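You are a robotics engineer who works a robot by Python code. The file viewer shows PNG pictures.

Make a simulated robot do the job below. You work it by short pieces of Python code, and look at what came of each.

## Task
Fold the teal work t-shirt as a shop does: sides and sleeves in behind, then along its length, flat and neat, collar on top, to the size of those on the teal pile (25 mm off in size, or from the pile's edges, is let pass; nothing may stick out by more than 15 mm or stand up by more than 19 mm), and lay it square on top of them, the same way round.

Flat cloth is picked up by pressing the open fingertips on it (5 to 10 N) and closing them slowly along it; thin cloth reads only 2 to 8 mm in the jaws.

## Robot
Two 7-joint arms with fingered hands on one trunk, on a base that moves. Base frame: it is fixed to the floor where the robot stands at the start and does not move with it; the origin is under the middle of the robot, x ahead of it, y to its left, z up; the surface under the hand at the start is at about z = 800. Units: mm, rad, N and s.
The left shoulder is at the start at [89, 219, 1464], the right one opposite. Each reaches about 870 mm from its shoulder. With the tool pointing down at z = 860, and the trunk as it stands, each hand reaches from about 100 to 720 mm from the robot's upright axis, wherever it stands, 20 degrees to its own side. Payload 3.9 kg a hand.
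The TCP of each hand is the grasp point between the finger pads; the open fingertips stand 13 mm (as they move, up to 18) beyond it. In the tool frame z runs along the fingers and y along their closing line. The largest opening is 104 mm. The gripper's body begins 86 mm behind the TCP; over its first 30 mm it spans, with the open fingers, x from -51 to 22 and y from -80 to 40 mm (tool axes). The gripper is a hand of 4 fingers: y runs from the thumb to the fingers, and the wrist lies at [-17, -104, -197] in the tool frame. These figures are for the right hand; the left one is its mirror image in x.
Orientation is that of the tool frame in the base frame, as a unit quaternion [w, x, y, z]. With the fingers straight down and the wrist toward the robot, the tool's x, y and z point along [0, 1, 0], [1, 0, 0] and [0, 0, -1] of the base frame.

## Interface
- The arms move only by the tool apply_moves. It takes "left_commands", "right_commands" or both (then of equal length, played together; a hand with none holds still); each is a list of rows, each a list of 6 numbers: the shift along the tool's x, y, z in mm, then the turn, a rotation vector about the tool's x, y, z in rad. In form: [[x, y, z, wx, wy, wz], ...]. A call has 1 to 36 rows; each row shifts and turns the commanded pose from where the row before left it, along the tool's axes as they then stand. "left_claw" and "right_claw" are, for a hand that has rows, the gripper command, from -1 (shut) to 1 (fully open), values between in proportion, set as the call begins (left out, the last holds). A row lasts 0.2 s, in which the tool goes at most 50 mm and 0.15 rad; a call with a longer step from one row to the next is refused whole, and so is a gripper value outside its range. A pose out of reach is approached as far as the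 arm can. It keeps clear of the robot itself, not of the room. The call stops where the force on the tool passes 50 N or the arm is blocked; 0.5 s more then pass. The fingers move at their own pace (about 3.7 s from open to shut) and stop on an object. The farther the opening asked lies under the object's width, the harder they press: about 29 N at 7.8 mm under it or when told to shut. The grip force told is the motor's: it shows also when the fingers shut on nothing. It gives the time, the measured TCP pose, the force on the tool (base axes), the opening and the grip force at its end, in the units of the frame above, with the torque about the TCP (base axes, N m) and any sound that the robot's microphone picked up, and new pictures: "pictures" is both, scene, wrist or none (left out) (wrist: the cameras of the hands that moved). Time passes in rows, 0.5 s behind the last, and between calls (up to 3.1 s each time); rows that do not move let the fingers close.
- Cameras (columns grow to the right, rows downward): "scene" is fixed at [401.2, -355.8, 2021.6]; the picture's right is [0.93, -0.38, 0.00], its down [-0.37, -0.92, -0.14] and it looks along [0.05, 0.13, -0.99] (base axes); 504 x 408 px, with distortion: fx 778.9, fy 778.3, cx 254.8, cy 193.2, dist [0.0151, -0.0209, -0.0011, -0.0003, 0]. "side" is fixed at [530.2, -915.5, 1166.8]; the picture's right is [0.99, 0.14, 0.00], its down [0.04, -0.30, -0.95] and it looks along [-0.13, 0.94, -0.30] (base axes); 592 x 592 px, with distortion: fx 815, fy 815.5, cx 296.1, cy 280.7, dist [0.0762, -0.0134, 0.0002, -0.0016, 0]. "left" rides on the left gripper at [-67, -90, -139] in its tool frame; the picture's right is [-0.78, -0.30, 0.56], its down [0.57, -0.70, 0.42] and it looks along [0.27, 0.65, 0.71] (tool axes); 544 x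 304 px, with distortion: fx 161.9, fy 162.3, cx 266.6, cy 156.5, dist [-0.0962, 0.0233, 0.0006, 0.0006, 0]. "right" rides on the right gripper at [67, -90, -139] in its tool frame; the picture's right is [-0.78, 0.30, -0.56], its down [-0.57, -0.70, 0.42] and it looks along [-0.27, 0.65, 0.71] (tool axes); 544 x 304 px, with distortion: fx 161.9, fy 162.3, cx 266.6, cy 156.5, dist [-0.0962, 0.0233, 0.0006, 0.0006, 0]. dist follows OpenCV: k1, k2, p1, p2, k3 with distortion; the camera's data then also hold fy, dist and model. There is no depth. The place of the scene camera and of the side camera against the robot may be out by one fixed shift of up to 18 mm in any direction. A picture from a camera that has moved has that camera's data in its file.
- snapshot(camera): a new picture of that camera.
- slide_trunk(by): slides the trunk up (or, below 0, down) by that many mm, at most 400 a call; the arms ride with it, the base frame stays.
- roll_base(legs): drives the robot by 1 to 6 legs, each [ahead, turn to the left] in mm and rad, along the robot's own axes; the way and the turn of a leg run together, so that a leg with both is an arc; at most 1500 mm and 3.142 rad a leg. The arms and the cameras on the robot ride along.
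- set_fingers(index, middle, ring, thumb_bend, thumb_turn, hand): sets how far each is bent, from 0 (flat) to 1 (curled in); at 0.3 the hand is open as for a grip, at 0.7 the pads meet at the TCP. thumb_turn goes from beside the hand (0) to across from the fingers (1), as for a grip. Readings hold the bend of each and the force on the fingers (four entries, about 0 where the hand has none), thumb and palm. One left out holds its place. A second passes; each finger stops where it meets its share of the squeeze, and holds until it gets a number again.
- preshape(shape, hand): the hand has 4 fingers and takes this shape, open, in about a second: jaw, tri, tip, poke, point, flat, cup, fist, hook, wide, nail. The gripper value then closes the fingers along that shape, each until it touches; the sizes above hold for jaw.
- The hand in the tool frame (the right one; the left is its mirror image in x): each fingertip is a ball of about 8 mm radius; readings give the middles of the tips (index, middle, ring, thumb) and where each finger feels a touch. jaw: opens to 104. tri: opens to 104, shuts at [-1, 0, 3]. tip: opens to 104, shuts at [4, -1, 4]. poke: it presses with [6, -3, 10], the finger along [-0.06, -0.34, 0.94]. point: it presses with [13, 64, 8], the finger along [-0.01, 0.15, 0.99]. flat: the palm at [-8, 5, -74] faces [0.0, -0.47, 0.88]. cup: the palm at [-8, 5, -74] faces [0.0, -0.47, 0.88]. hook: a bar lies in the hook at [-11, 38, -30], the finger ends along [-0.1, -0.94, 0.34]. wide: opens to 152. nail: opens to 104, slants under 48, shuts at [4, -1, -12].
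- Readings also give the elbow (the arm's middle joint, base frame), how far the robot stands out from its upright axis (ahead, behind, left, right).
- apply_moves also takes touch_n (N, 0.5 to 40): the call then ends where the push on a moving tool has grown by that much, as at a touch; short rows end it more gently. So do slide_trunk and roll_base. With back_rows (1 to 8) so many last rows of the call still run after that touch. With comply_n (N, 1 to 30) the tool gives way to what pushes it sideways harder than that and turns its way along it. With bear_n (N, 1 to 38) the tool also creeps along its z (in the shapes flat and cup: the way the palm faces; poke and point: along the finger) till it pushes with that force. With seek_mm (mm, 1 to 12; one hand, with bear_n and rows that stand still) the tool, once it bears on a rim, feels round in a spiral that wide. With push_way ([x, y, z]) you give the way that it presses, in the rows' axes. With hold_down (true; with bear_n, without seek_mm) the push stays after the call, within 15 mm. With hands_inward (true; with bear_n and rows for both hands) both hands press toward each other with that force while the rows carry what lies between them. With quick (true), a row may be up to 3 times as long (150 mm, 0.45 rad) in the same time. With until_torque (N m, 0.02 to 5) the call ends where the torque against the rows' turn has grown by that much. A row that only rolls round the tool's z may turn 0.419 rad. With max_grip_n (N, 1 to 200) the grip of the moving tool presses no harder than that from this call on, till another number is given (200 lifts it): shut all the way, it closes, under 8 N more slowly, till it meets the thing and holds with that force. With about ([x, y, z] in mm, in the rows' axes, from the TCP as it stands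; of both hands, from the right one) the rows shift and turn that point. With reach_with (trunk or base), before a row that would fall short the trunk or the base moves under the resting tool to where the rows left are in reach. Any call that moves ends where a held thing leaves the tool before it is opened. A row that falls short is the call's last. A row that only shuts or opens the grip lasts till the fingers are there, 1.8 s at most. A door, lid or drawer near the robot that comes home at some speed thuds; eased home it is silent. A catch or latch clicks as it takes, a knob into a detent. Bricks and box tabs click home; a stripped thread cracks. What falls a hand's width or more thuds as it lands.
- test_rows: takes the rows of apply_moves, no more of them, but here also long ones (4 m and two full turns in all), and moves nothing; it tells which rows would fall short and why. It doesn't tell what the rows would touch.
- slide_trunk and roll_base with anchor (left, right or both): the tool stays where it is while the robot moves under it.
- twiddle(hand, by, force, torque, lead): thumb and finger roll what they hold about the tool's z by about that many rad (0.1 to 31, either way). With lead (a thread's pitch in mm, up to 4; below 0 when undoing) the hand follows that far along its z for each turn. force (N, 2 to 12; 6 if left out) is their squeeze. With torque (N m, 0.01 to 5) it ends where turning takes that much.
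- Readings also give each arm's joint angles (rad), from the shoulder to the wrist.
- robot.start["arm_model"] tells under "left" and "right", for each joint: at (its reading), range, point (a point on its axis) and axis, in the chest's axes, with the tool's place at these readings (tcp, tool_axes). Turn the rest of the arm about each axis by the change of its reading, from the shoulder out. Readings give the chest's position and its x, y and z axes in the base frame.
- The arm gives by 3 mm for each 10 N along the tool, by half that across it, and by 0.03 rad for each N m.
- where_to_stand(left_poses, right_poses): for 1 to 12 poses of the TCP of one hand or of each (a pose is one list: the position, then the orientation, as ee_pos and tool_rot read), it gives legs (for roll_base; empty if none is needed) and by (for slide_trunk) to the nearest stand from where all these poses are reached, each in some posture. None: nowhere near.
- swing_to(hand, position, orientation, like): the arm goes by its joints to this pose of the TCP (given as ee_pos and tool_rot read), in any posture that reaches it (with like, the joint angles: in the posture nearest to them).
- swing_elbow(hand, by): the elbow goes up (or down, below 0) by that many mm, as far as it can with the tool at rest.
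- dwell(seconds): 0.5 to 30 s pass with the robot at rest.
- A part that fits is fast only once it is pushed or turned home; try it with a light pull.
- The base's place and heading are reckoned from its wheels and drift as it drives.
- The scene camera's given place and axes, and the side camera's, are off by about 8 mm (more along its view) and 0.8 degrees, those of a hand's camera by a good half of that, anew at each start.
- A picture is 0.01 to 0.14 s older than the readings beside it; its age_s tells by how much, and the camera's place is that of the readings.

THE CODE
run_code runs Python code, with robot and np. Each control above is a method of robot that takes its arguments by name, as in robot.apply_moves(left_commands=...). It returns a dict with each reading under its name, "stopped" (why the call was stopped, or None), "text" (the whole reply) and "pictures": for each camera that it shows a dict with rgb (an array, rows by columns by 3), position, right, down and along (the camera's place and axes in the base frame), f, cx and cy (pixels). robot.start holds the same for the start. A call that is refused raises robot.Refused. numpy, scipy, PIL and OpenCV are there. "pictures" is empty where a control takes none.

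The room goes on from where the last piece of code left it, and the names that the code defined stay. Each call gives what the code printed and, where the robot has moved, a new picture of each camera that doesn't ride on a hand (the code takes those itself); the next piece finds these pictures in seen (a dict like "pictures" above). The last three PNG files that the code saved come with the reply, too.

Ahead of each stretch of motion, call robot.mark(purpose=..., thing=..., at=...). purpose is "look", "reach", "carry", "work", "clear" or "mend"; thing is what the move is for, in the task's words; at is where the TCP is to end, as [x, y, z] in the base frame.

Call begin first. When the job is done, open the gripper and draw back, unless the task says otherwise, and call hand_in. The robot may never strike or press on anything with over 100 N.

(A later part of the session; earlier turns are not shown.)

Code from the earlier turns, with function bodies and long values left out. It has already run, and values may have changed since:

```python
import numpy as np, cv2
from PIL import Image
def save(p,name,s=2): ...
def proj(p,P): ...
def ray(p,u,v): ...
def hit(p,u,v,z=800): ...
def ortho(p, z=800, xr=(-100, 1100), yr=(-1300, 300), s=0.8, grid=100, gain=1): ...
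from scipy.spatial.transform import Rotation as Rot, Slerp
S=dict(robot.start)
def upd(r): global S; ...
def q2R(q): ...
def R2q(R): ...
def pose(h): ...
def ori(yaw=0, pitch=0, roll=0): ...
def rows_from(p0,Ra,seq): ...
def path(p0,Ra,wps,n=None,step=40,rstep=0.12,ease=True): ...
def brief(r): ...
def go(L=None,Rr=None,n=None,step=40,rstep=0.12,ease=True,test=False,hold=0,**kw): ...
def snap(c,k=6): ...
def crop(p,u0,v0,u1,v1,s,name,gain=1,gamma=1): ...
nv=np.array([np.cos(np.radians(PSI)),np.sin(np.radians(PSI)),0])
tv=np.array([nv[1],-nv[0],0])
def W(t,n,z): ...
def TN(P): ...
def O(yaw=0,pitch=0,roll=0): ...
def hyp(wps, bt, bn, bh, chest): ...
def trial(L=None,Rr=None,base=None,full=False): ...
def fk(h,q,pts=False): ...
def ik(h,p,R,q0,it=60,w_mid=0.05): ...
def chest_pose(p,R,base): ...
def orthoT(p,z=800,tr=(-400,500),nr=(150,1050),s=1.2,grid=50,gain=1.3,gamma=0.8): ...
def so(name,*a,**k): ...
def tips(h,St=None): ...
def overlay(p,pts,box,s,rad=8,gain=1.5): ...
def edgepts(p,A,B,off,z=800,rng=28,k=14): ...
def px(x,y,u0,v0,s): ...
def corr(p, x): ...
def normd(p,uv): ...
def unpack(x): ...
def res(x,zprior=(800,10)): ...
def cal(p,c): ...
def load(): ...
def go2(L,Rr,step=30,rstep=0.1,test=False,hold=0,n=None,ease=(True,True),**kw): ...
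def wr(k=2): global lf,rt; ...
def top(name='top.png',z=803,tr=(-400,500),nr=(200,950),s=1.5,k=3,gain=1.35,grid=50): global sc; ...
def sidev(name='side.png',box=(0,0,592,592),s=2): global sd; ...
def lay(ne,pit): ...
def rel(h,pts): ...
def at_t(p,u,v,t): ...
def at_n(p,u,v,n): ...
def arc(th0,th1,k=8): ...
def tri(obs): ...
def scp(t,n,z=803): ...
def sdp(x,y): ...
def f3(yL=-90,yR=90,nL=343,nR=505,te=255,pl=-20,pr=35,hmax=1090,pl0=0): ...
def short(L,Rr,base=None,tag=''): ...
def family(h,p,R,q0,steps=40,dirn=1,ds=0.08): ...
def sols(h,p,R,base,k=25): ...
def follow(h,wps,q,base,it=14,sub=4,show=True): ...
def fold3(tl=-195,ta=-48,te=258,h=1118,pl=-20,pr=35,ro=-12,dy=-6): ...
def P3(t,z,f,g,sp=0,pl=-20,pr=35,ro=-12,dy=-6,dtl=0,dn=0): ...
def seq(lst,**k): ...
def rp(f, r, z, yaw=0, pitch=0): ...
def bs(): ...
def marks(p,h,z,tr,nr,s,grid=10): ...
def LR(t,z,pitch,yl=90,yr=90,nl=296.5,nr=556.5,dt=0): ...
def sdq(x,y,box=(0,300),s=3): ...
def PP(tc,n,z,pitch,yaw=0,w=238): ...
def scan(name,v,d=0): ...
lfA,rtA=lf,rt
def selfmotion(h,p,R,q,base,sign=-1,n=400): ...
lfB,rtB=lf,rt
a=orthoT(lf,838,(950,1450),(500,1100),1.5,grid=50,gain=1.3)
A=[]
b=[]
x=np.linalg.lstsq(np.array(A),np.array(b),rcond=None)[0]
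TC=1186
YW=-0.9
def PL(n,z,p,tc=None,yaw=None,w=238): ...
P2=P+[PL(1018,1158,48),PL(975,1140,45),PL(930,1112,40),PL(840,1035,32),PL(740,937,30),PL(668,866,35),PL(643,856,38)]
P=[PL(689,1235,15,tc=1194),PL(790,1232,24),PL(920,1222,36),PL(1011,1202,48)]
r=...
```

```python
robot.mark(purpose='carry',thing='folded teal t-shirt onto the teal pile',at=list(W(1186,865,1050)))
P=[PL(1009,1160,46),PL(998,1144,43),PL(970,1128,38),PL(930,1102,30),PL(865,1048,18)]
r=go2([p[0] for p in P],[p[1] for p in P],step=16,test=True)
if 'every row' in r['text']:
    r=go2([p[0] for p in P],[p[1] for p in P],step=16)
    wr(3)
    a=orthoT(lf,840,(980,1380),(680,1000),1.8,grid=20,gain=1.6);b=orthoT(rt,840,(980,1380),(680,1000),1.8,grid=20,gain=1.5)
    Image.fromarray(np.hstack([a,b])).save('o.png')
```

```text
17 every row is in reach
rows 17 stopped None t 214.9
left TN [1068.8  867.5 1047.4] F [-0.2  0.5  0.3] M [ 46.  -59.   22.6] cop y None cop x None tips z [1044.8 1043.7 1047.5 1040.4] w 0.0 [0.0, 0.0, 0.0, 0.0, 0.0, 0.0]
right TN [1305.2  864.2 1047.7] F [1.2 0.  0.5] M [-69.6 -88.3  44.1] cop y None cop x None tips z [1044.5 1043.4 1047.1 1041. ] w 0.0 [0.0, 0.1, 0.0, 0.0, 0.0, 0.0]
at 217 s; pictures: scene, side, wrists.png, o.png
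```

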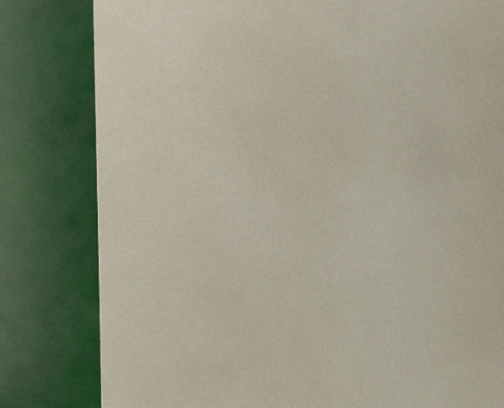

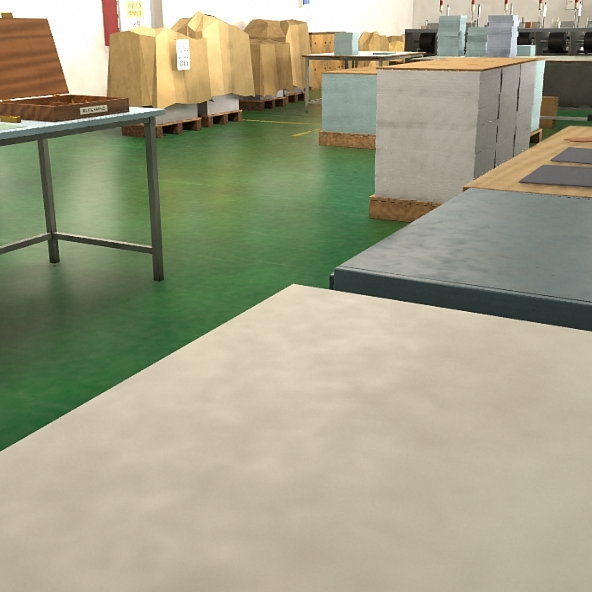

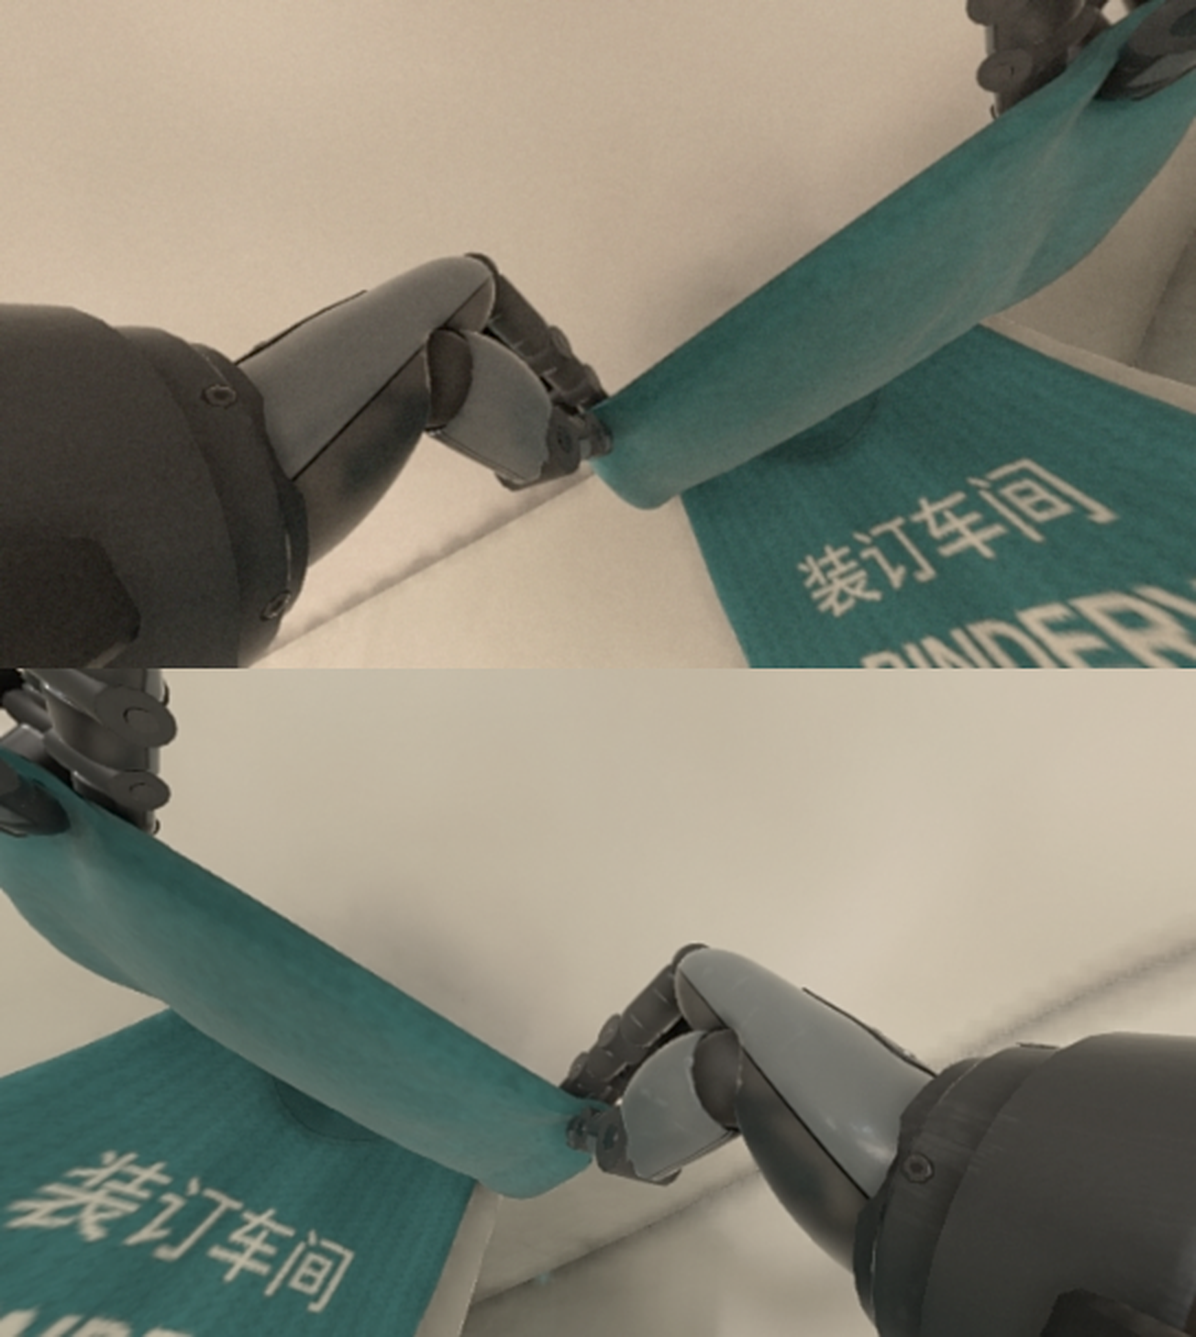

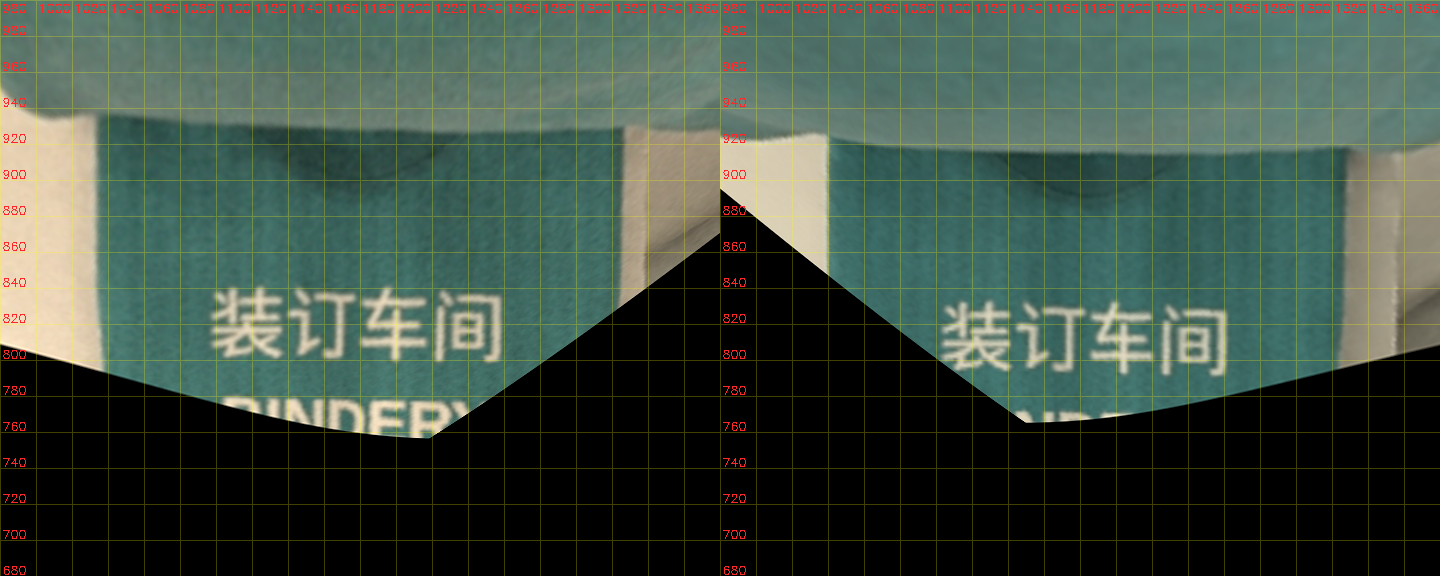

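```python
robot.mark(purpose='carry',thing='folded teal t-shirt onto the teal pile',at=list(W(1184,715,922)))
P=[PL(790,985,14,tc=1185),PL(715,922,12,tc=1185)]
r=go2([p[0] for p in P],[p[1] for p in P],step=18,test=True)
if 'every row' in r['text']:
    r=go2([p[0] for p in P],[p[1] for p in P],step=18)
    wr(3)
    a=orthoT(lf,847,(980,1380),(580,1060),1.8,grid=20,gain=1.6);b=orthoT(rt,847,(980,1380),(580,1060),1.8,grid=20,gain=1.5)
    Image.fromarray(np.hstack([a,b])).save('o.png')
```

```text
13 every row is in reach
rows 13 stopped None t 219.8
left TN [1065.4  716.5  922.8] F [-0.9  0.5  0. ] M [-35.  -10.2   8.3] cop y None cop x None tips z [919.8 918.5 922.8 917.4] w 0.0 [0.1, 0.1, 0.1, 0.1, 0.0, 0.0]
right TN [1303.2  713.   922.7] F [1.5 0.3 0.5] M [-74.7 -69.   46.5] cop y None cop x None tips z [919.4 917.8 921.8 917.5] w 0.0 [0.0, 0.0, 0.0, 0.0, 0.0, 0.0]
at 220 s; pictures: scene, side, wrists.png, o.png
```

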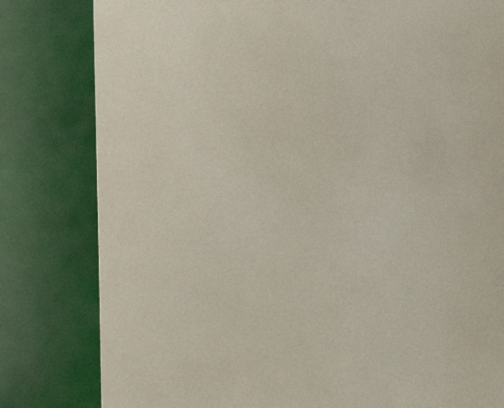

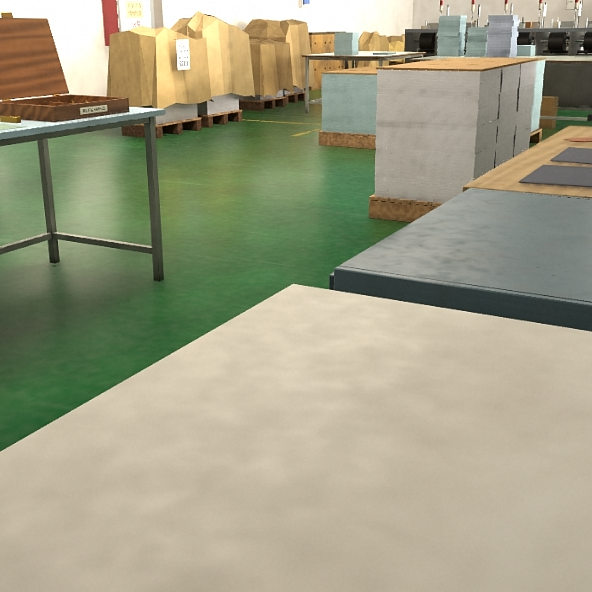

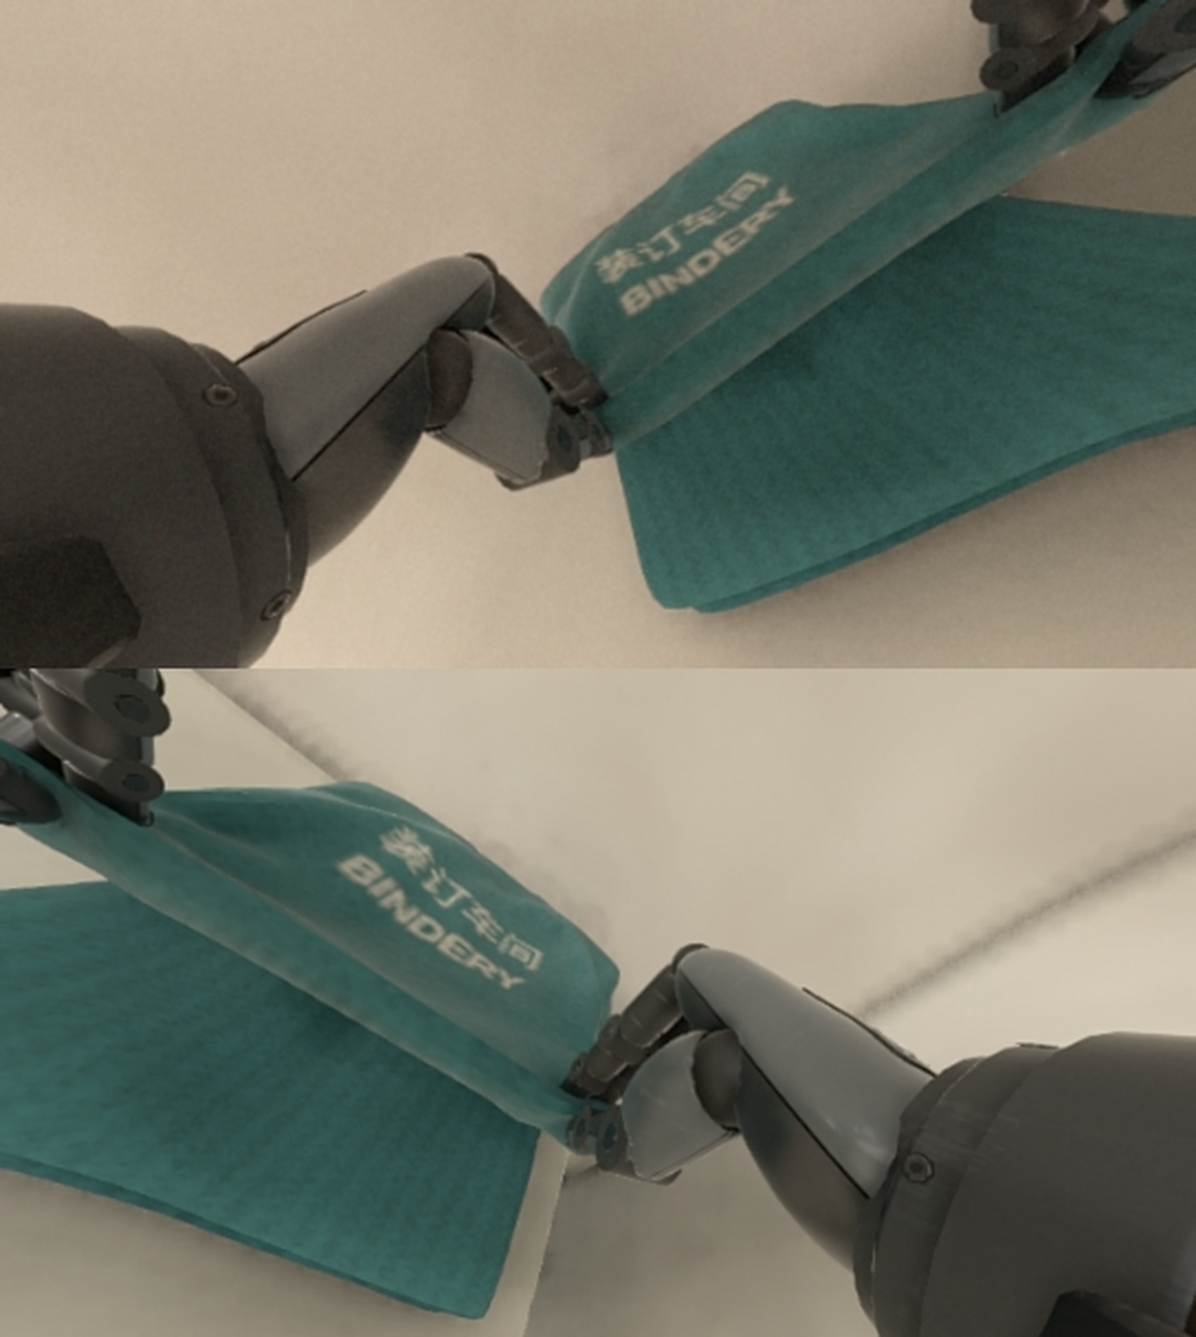

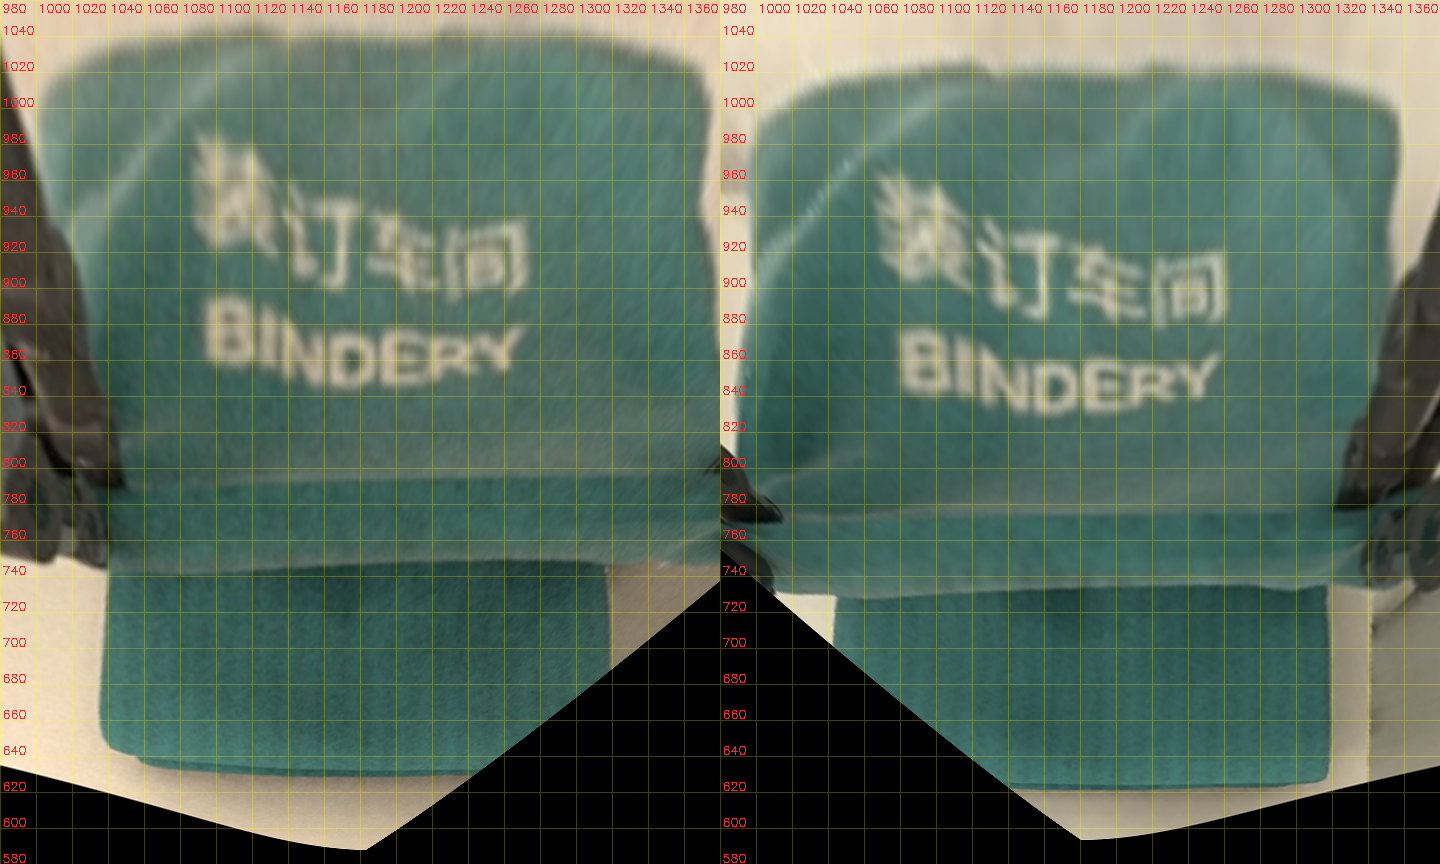

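```python
robot.mark(purpose='carry',thing='folded teal t-shirt onto the teal pile',at=list(W(1181,639,868)))
P=[PL(675,888,22,tc=1184),PL(650,872,31,tc=1183),PL(639,868,34,tc=1183)]
r=go2([p[0] for p in P],[p[1] for p in P],step=12,test=True)
if 'every row' in r['text']:
    r=go2([p[0] for p in P],[p[1] for p in P],step=12)
    wr(3)
    a=orthoT(lf,868,(980,1380),(580,1060),1.8,grid=20,gain=1.6);b=orthoT(rt,868,(980,1380),(580,1060),1.8,grid=20,gain=1.5)
    Image.fromarray(np.hstack([a,b])).save('o.png')
```

```text
10 every row is in reach
rows 10 stopped None t 223.4
left TN [1061.3  641.5  875. ] F [ -0.4  12.  -10.6] M [-141.7   -0.6   36.3] cop y 13.4 cop x -0.1 tips z [874.3 873.1 875.  866.3] w 0.0 [0.0, 0.0, 0.0, 0.0, 3.0, 0.0]
right TN [1299.2  637.1  872.4] F [ 1.   6.4 -5.6] M [-226.7 -150.1  103.3] cop y 40.6 cop x -26.9 tips z [870.  870.  871.9 862.4] w 0.0 [0.1, 0.0, 0.0, 0.0, 0.3, 0.1]
at 223 s; pictures: scene, side, wrists.png, o.png
```

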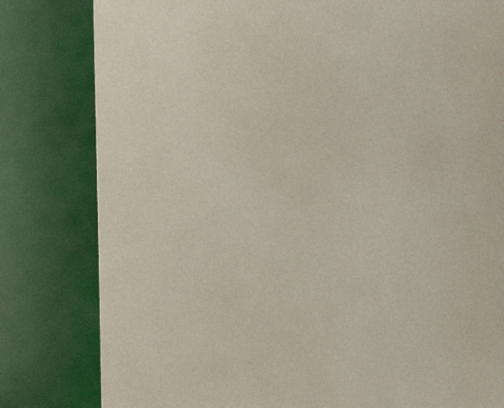

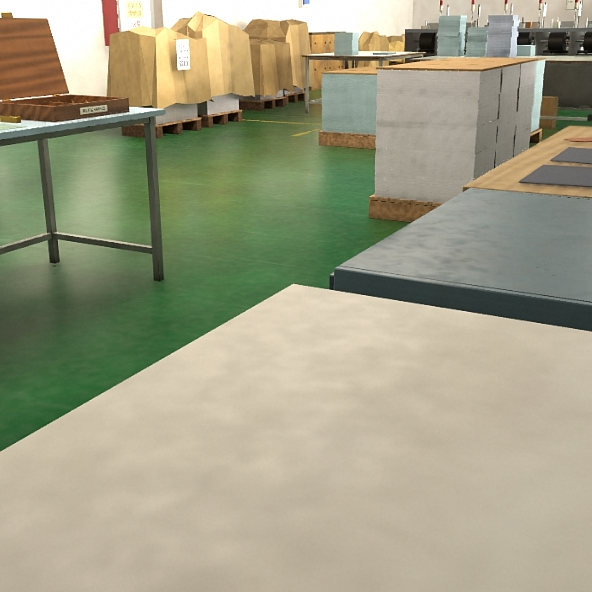

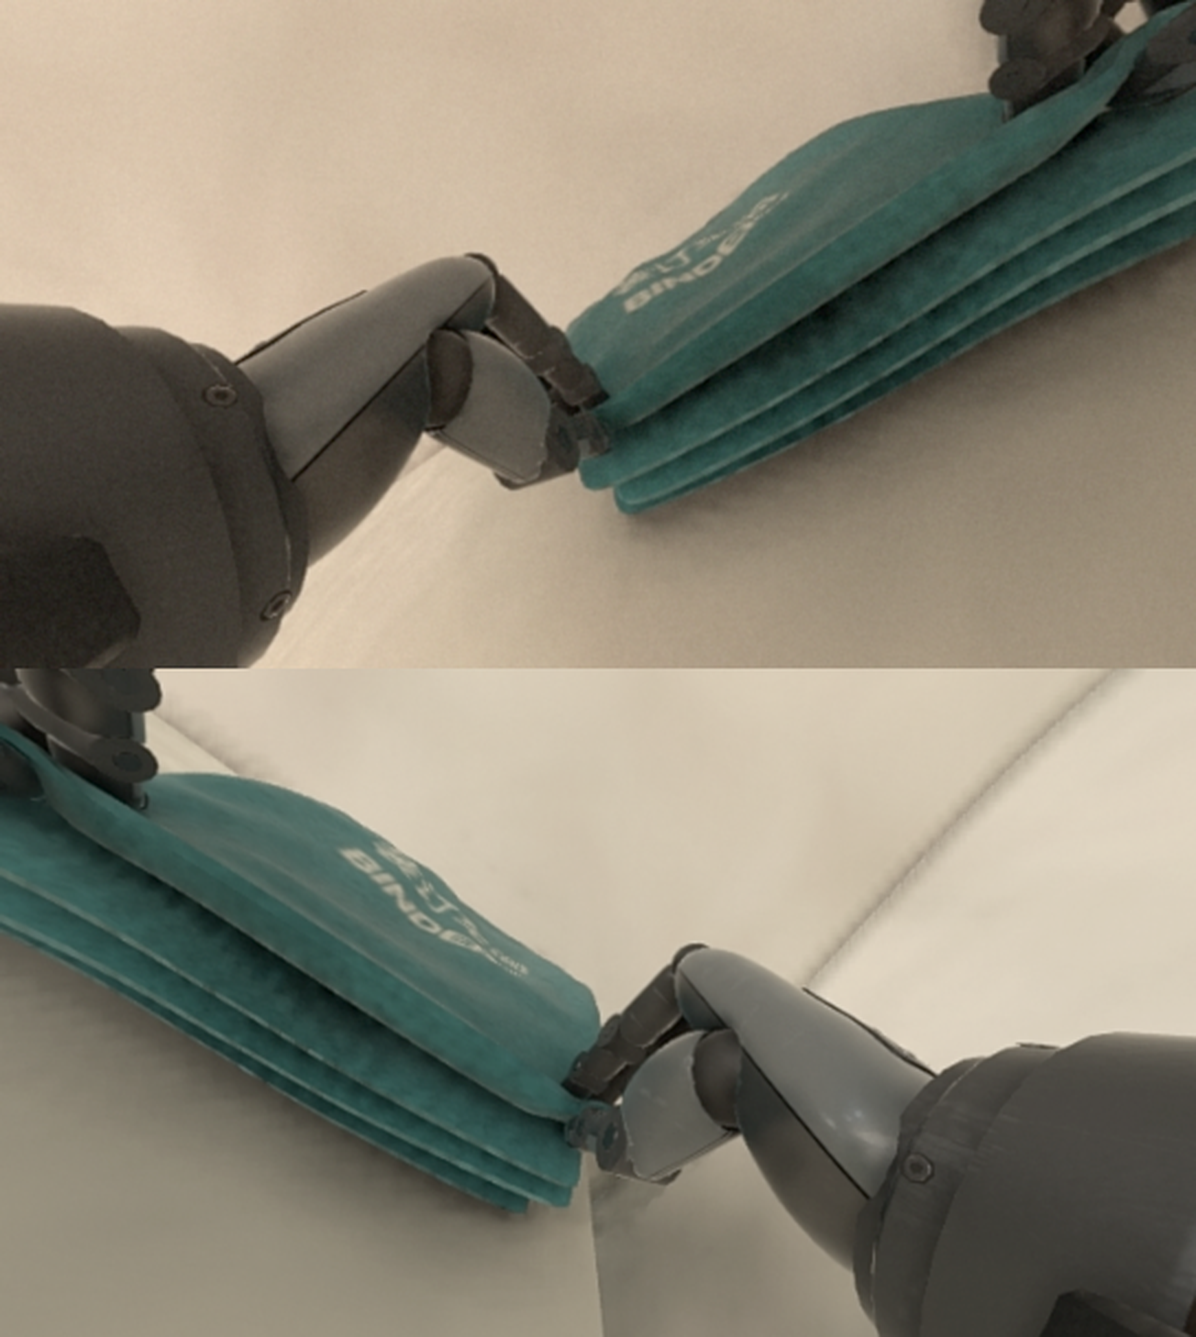

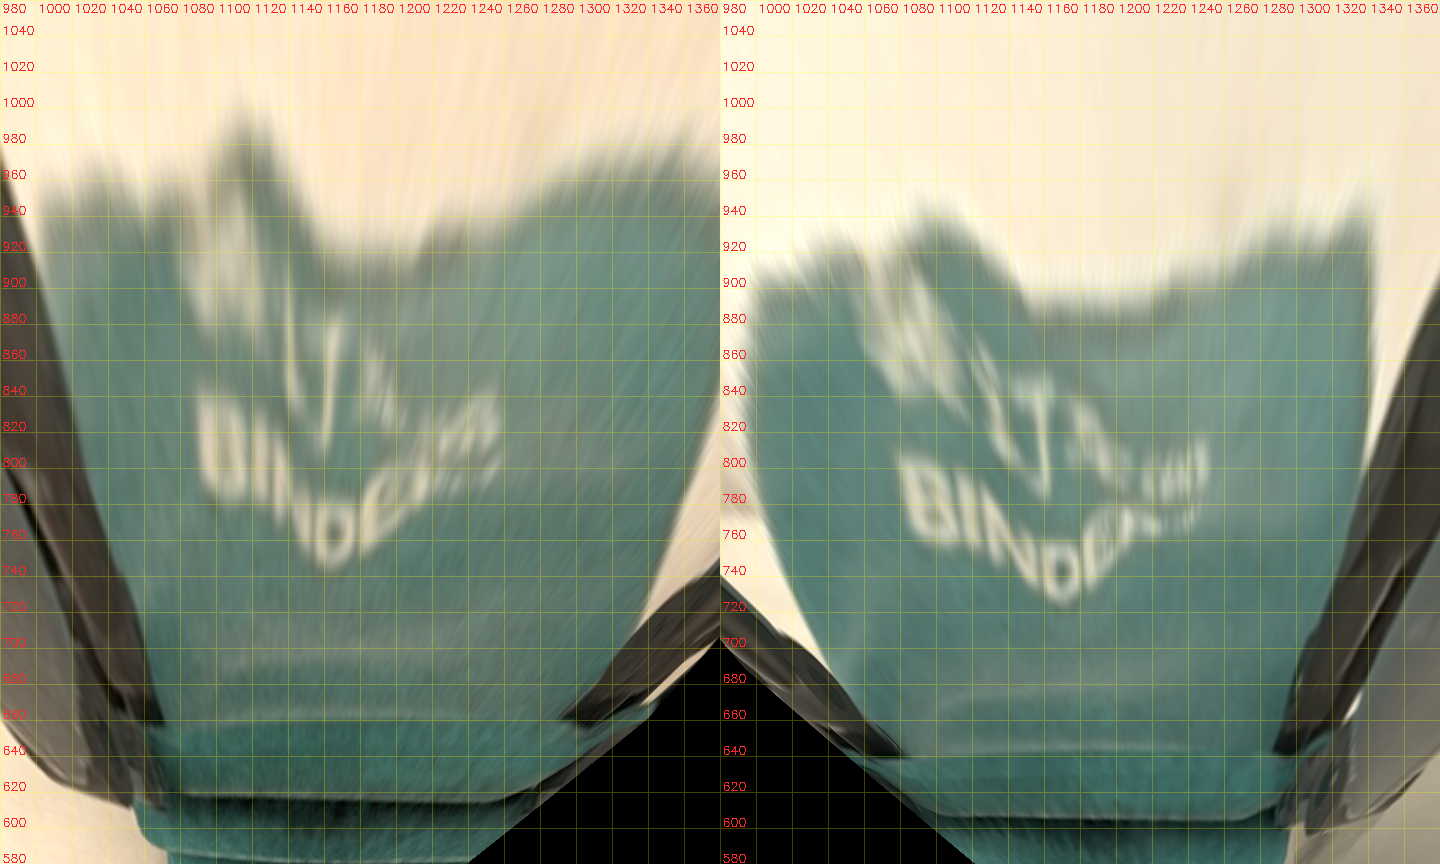

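```python
robot.mark(purpose='clear',thing='folded teal t-shirt on the teal pile',at=list(W(1181,690,1010)))
pl_,Rl=pose('left');pr_,Rr_=pose('right')
dl=Rl.inv().apply([0,0,13.])/4;dr=Rr_.inv().apply([0,0,11.])/4
r=upd(robot.apply_moves(left_commands=[list(dl)+[0,0,0]]*4,right_commands=[list(dr)+[0,0,0]]*4,left_claw=-0.5,right_claw=-0.5));load()
P=[PL(620,882,31,tc=1183),PL(608,902,22,tc=1183),PL(630,960,6,tc=1183),PL(690,1010,-8,tc=1183)]
r=go2([p[0] for p in P],[p[1] for p in P],step=20,test=True)
if 'every row' in r['text']:
    r=go2([p[0] for p in P],[p[1] for p in P],step=20)
    wr(4);lfC,rtC=lf,rt
    a=orthoT(lf,868,(980,1380),(580,1060),1.8,grid=20,gain=1.6);b=orthoT(rt,868,(980,1380),(580,1060),1.8,grid=20,gain=1.5)
    Image.fromarray(np.hstack([a,b])).save('o.png')
```

```text
left TN [1060.8  641.9  881. ] F [ 0.5  0.3 -0.2] M [ 21.1 -69.2  49.7] cop y None cop x None tips z [889.  889.5 888.9 874.3] w 20.0 [0.0, 0.1, 0.1, 0.0, 0.0, 0.0]
right TN [1299.3  637.   878.9] F [ 0.8 -0.4  0.1] M [-115.2 -106.    61.7] cop y None cop x None tips z [884.2 885.5 886.9 871.8] w 19.0 [0.0, 0.0, 0.0, 0.0, 0.0, 0.0]
12 every row is in reach
rows 12 stopped None t 228.7
left TN [1062.4  692.2 1010. ] F [ 0.3 -0.  -0.1] M [-13.9 -33.   34.9] cop y None cop x None tips z [1004.3 1003.  1005.5 1010. ] w 26.8 [0.1, 0.0, 0.0, 0.1, 0.0, 0.1]
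right TN [1299.2  687.6 1010.1] F [0.5 0.1 0.4] M [-22.3 -84.3  31.5] cop y None cop x None tips z [1003.4 1003.1 1006.7 1009.9] w 25.5 [0.0, 0.0, 0.0, 0.1, 0.0, 0.1]
at 229 s; pictures: scene, side, wrists.png, o.png
```

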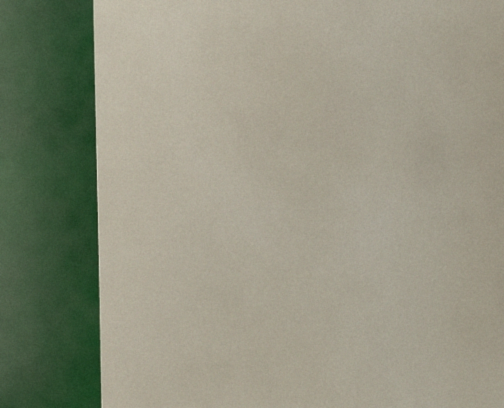

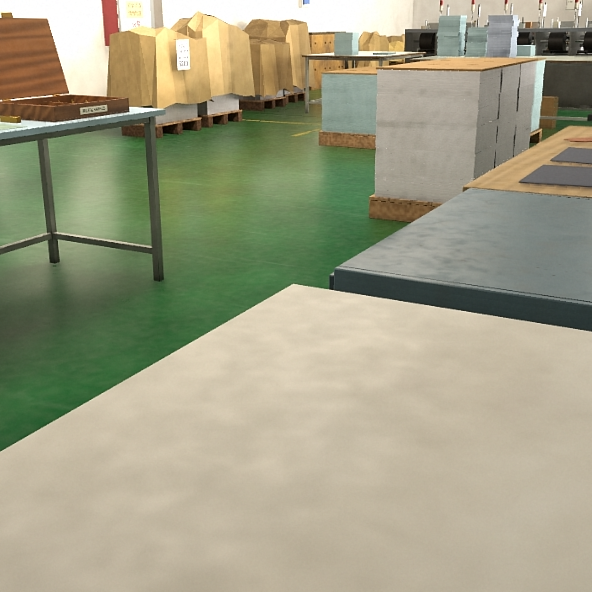

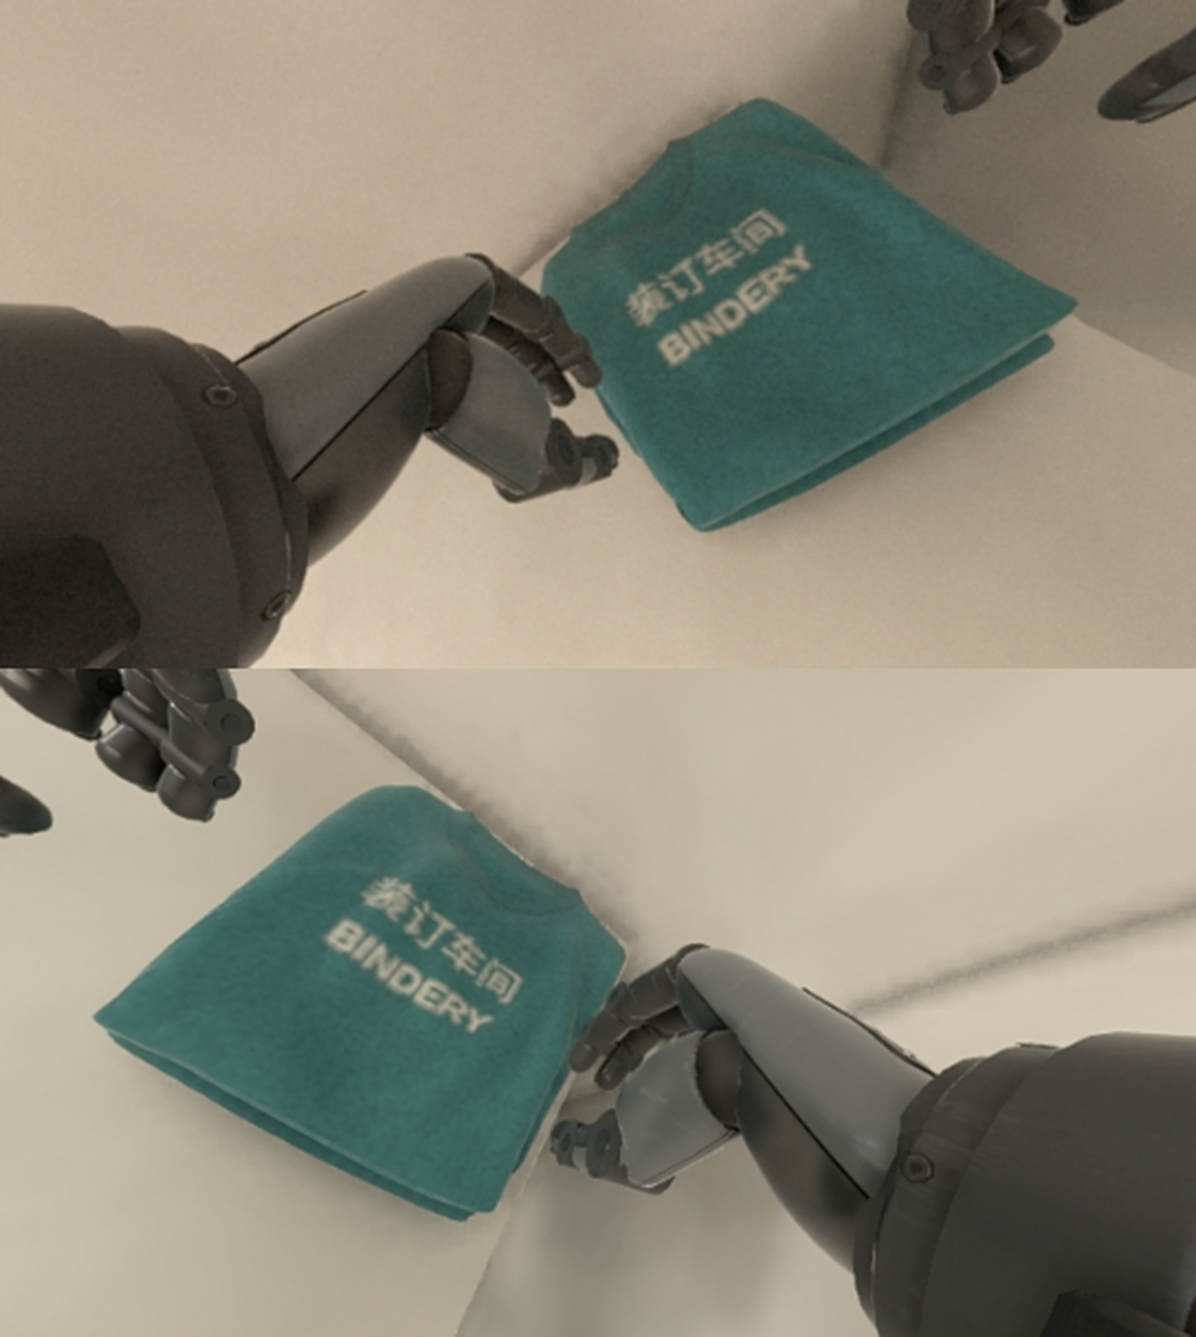

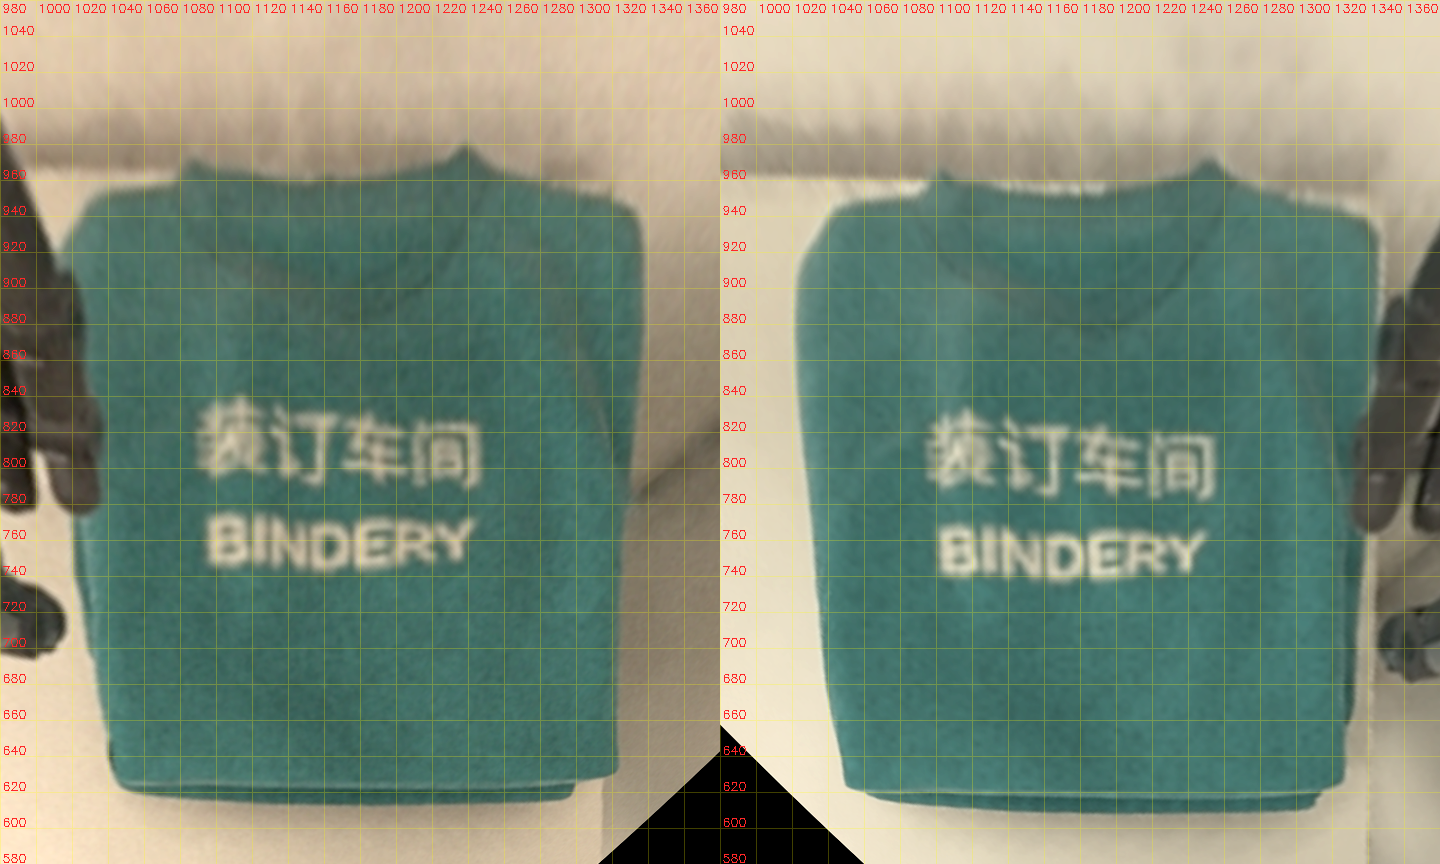

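```python
a=orthoT(lfC,835,(1000,1360),(570,690),4,grid=20,gain=1.7);b=orthoT(rtC,835,(1000,1360),(570,690),4,grid=20,gain=1.5)
Image.fromarray(np.vstack([a,b])).save('o.png')
def OH(h,pitch,yaw=-1.0,a=13,b=8):
    s=1 if h=='left' else -1
    return O(yaw,pitch)*Rot.from_euler('z',s*a,degrees=True)*Rot.from_euler('y',-s*b,degrees=True)
def PI(tc,n,z,p,w=116,yaw=-1.0,dz=0,a=13,b=8):
    y=np.radians(yaw)
    return (W(tc-w/2*np.cos(y),n-w/2*np.sin(y),z),OH('left',p,yaw,a,b)),(W(tc+w/2*np.cos(y),n+w/2*np.sin(y),z-dz),OH('right',p,yaw,a,b))
def sh(P,base=None,tag=''): short([p[0] for p in P],[p[1] for p in P],base,tag)
for h,w in zip(('left','right'),PI(1183,642,880,0)): print(h,'cam',TN(w[0]+w[1].apply([-67 if h=='left' else 67,-90,-139])))
for a_,b_ in[(13,8),(18,8),(22,8)]:
    sh([PI(1183,650,930,2,a=a_,b=b_),PI(1183,642,872,3,a=a_,b=b_),PI(1183,662,872,3,a=a_,b=b_),PI(1183,720,1050,0,a=a_,b=b_),PI(1183,760,1240,0,a=a_,b=b_),PI(850,720,1240,0,a=a_,b=b_)],None,str((a_,b_)))
for h in('left','right'):print(S[h+'_joint angles'],TN(S[h+'_elbow']))
```

```text
left cam [1148.8  544.3 1027. ]
right cam [1213.7  543.2 1027. ]
(13, 8) None every row is in reach
(18, 8) None every row is in reach
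(22, 8) None every row is in reach
[1.087, 0.545, -1.567, 1.803, 0.564, -1.304, 1.716] [ 713.9  539.1 1304.8]
[0.342, 1.307, -0.918, 2.068, 0.571, -0.908, 1.098] [1498.9  332.5 1328. ]
at 229 s; pictures: scene, side, o.png
```

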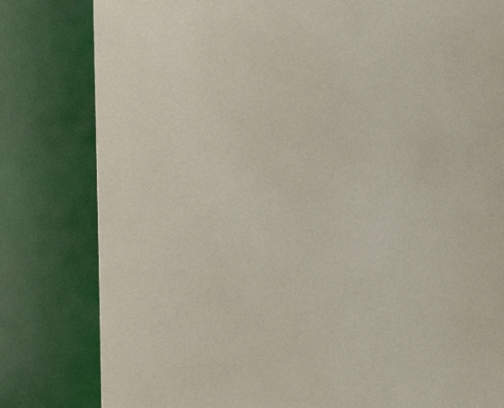

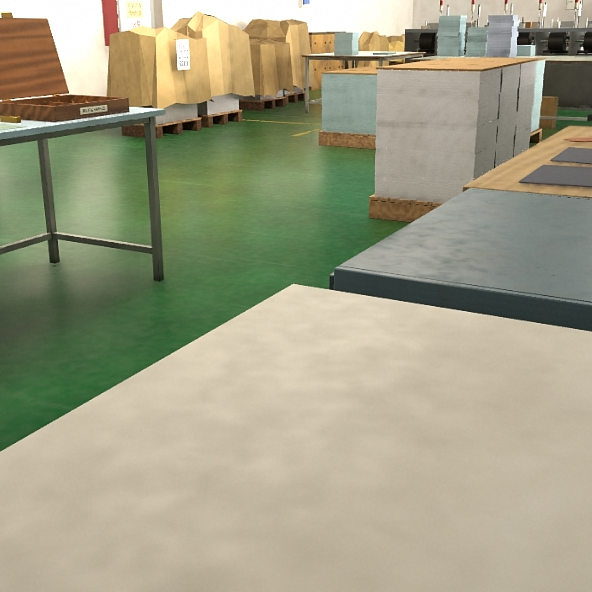

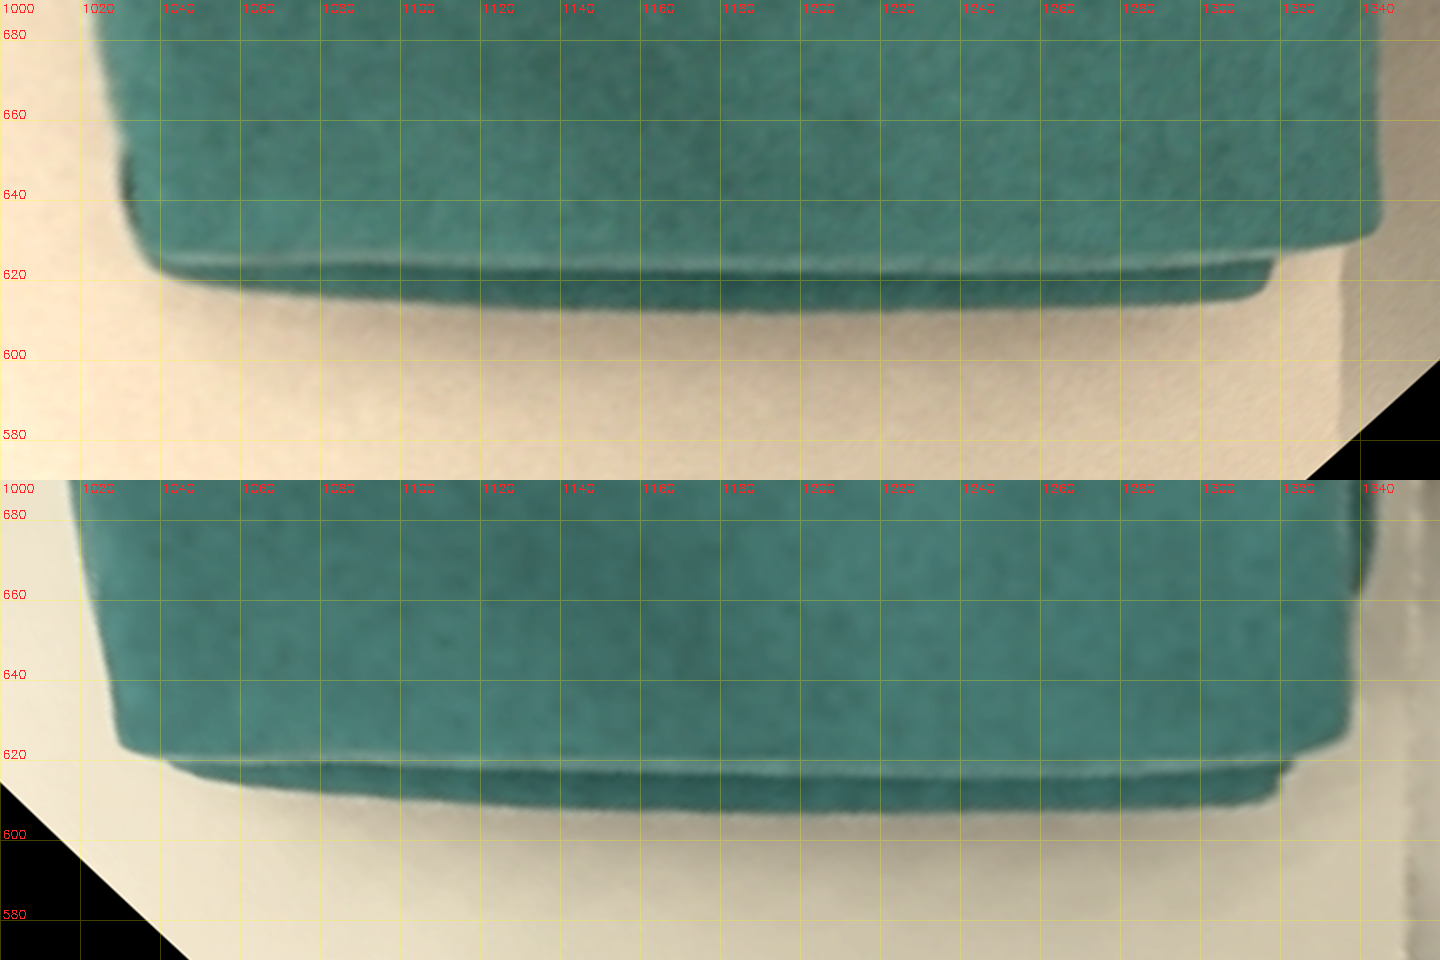

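```python
robot.mark(purpose='mend',thing='fold of the teal t-shirt, to take it off the pile and tighten its sides',at=list(W(1125,644,884)))
def PI2(tc,n,z,p,dn=4,**k):
    l,r_=PI(tc,n,z,p,**k);return (l[0]+nv*dn/2,l[1]),(r_[0]-nv*dn/2,r_[1])
P=[PI2(1183,650,945,4,dz=2),PI2(1183,641,886,7,dz=4)]
r=go2([p[0] for p in P],[p[1] for p in P],step=22,test=True)
if 'every row' in r['text']:
    r=go2([p[0] for p in P],[p[1] for p in P],step=22,left_claw=-0.04,right_claw=-0.04)
    wr(3)
    a=marks(lf,'left',866,(1040,1240),(580,720),3.6,20);b=marks(rt,'right',863,(1130,1330),(580,720),3.6,20)
    Image.fromarray(np.hstack([a,b])).save('o.png')
```

```text
10 every row is in reach
rows 10 stopped None t 231.6
left TN [1125.   643.5  885.8] F [ 0.4 -0.  -0.4] M [ 18.8 -38.8  44.1] cop y None cop x None tips z [886.4 884.3 885.5 878.7] w 48.0 [0.1, 0.0, 0.0, 0.0, 0.0, 0.0]
right TN [1242.   637.7  882.1] F [0.7 0.6 0.1] M [ 38.2 -78.6  25.6] cop y None cop x None tips z [883.2 881.1 882.  876.5] w 49.2 [0.0, 0.1, 0.1, 0.1, 0.1, 0.0]
at 232 s; pictures: scene, side, wrists.png, o.png
```

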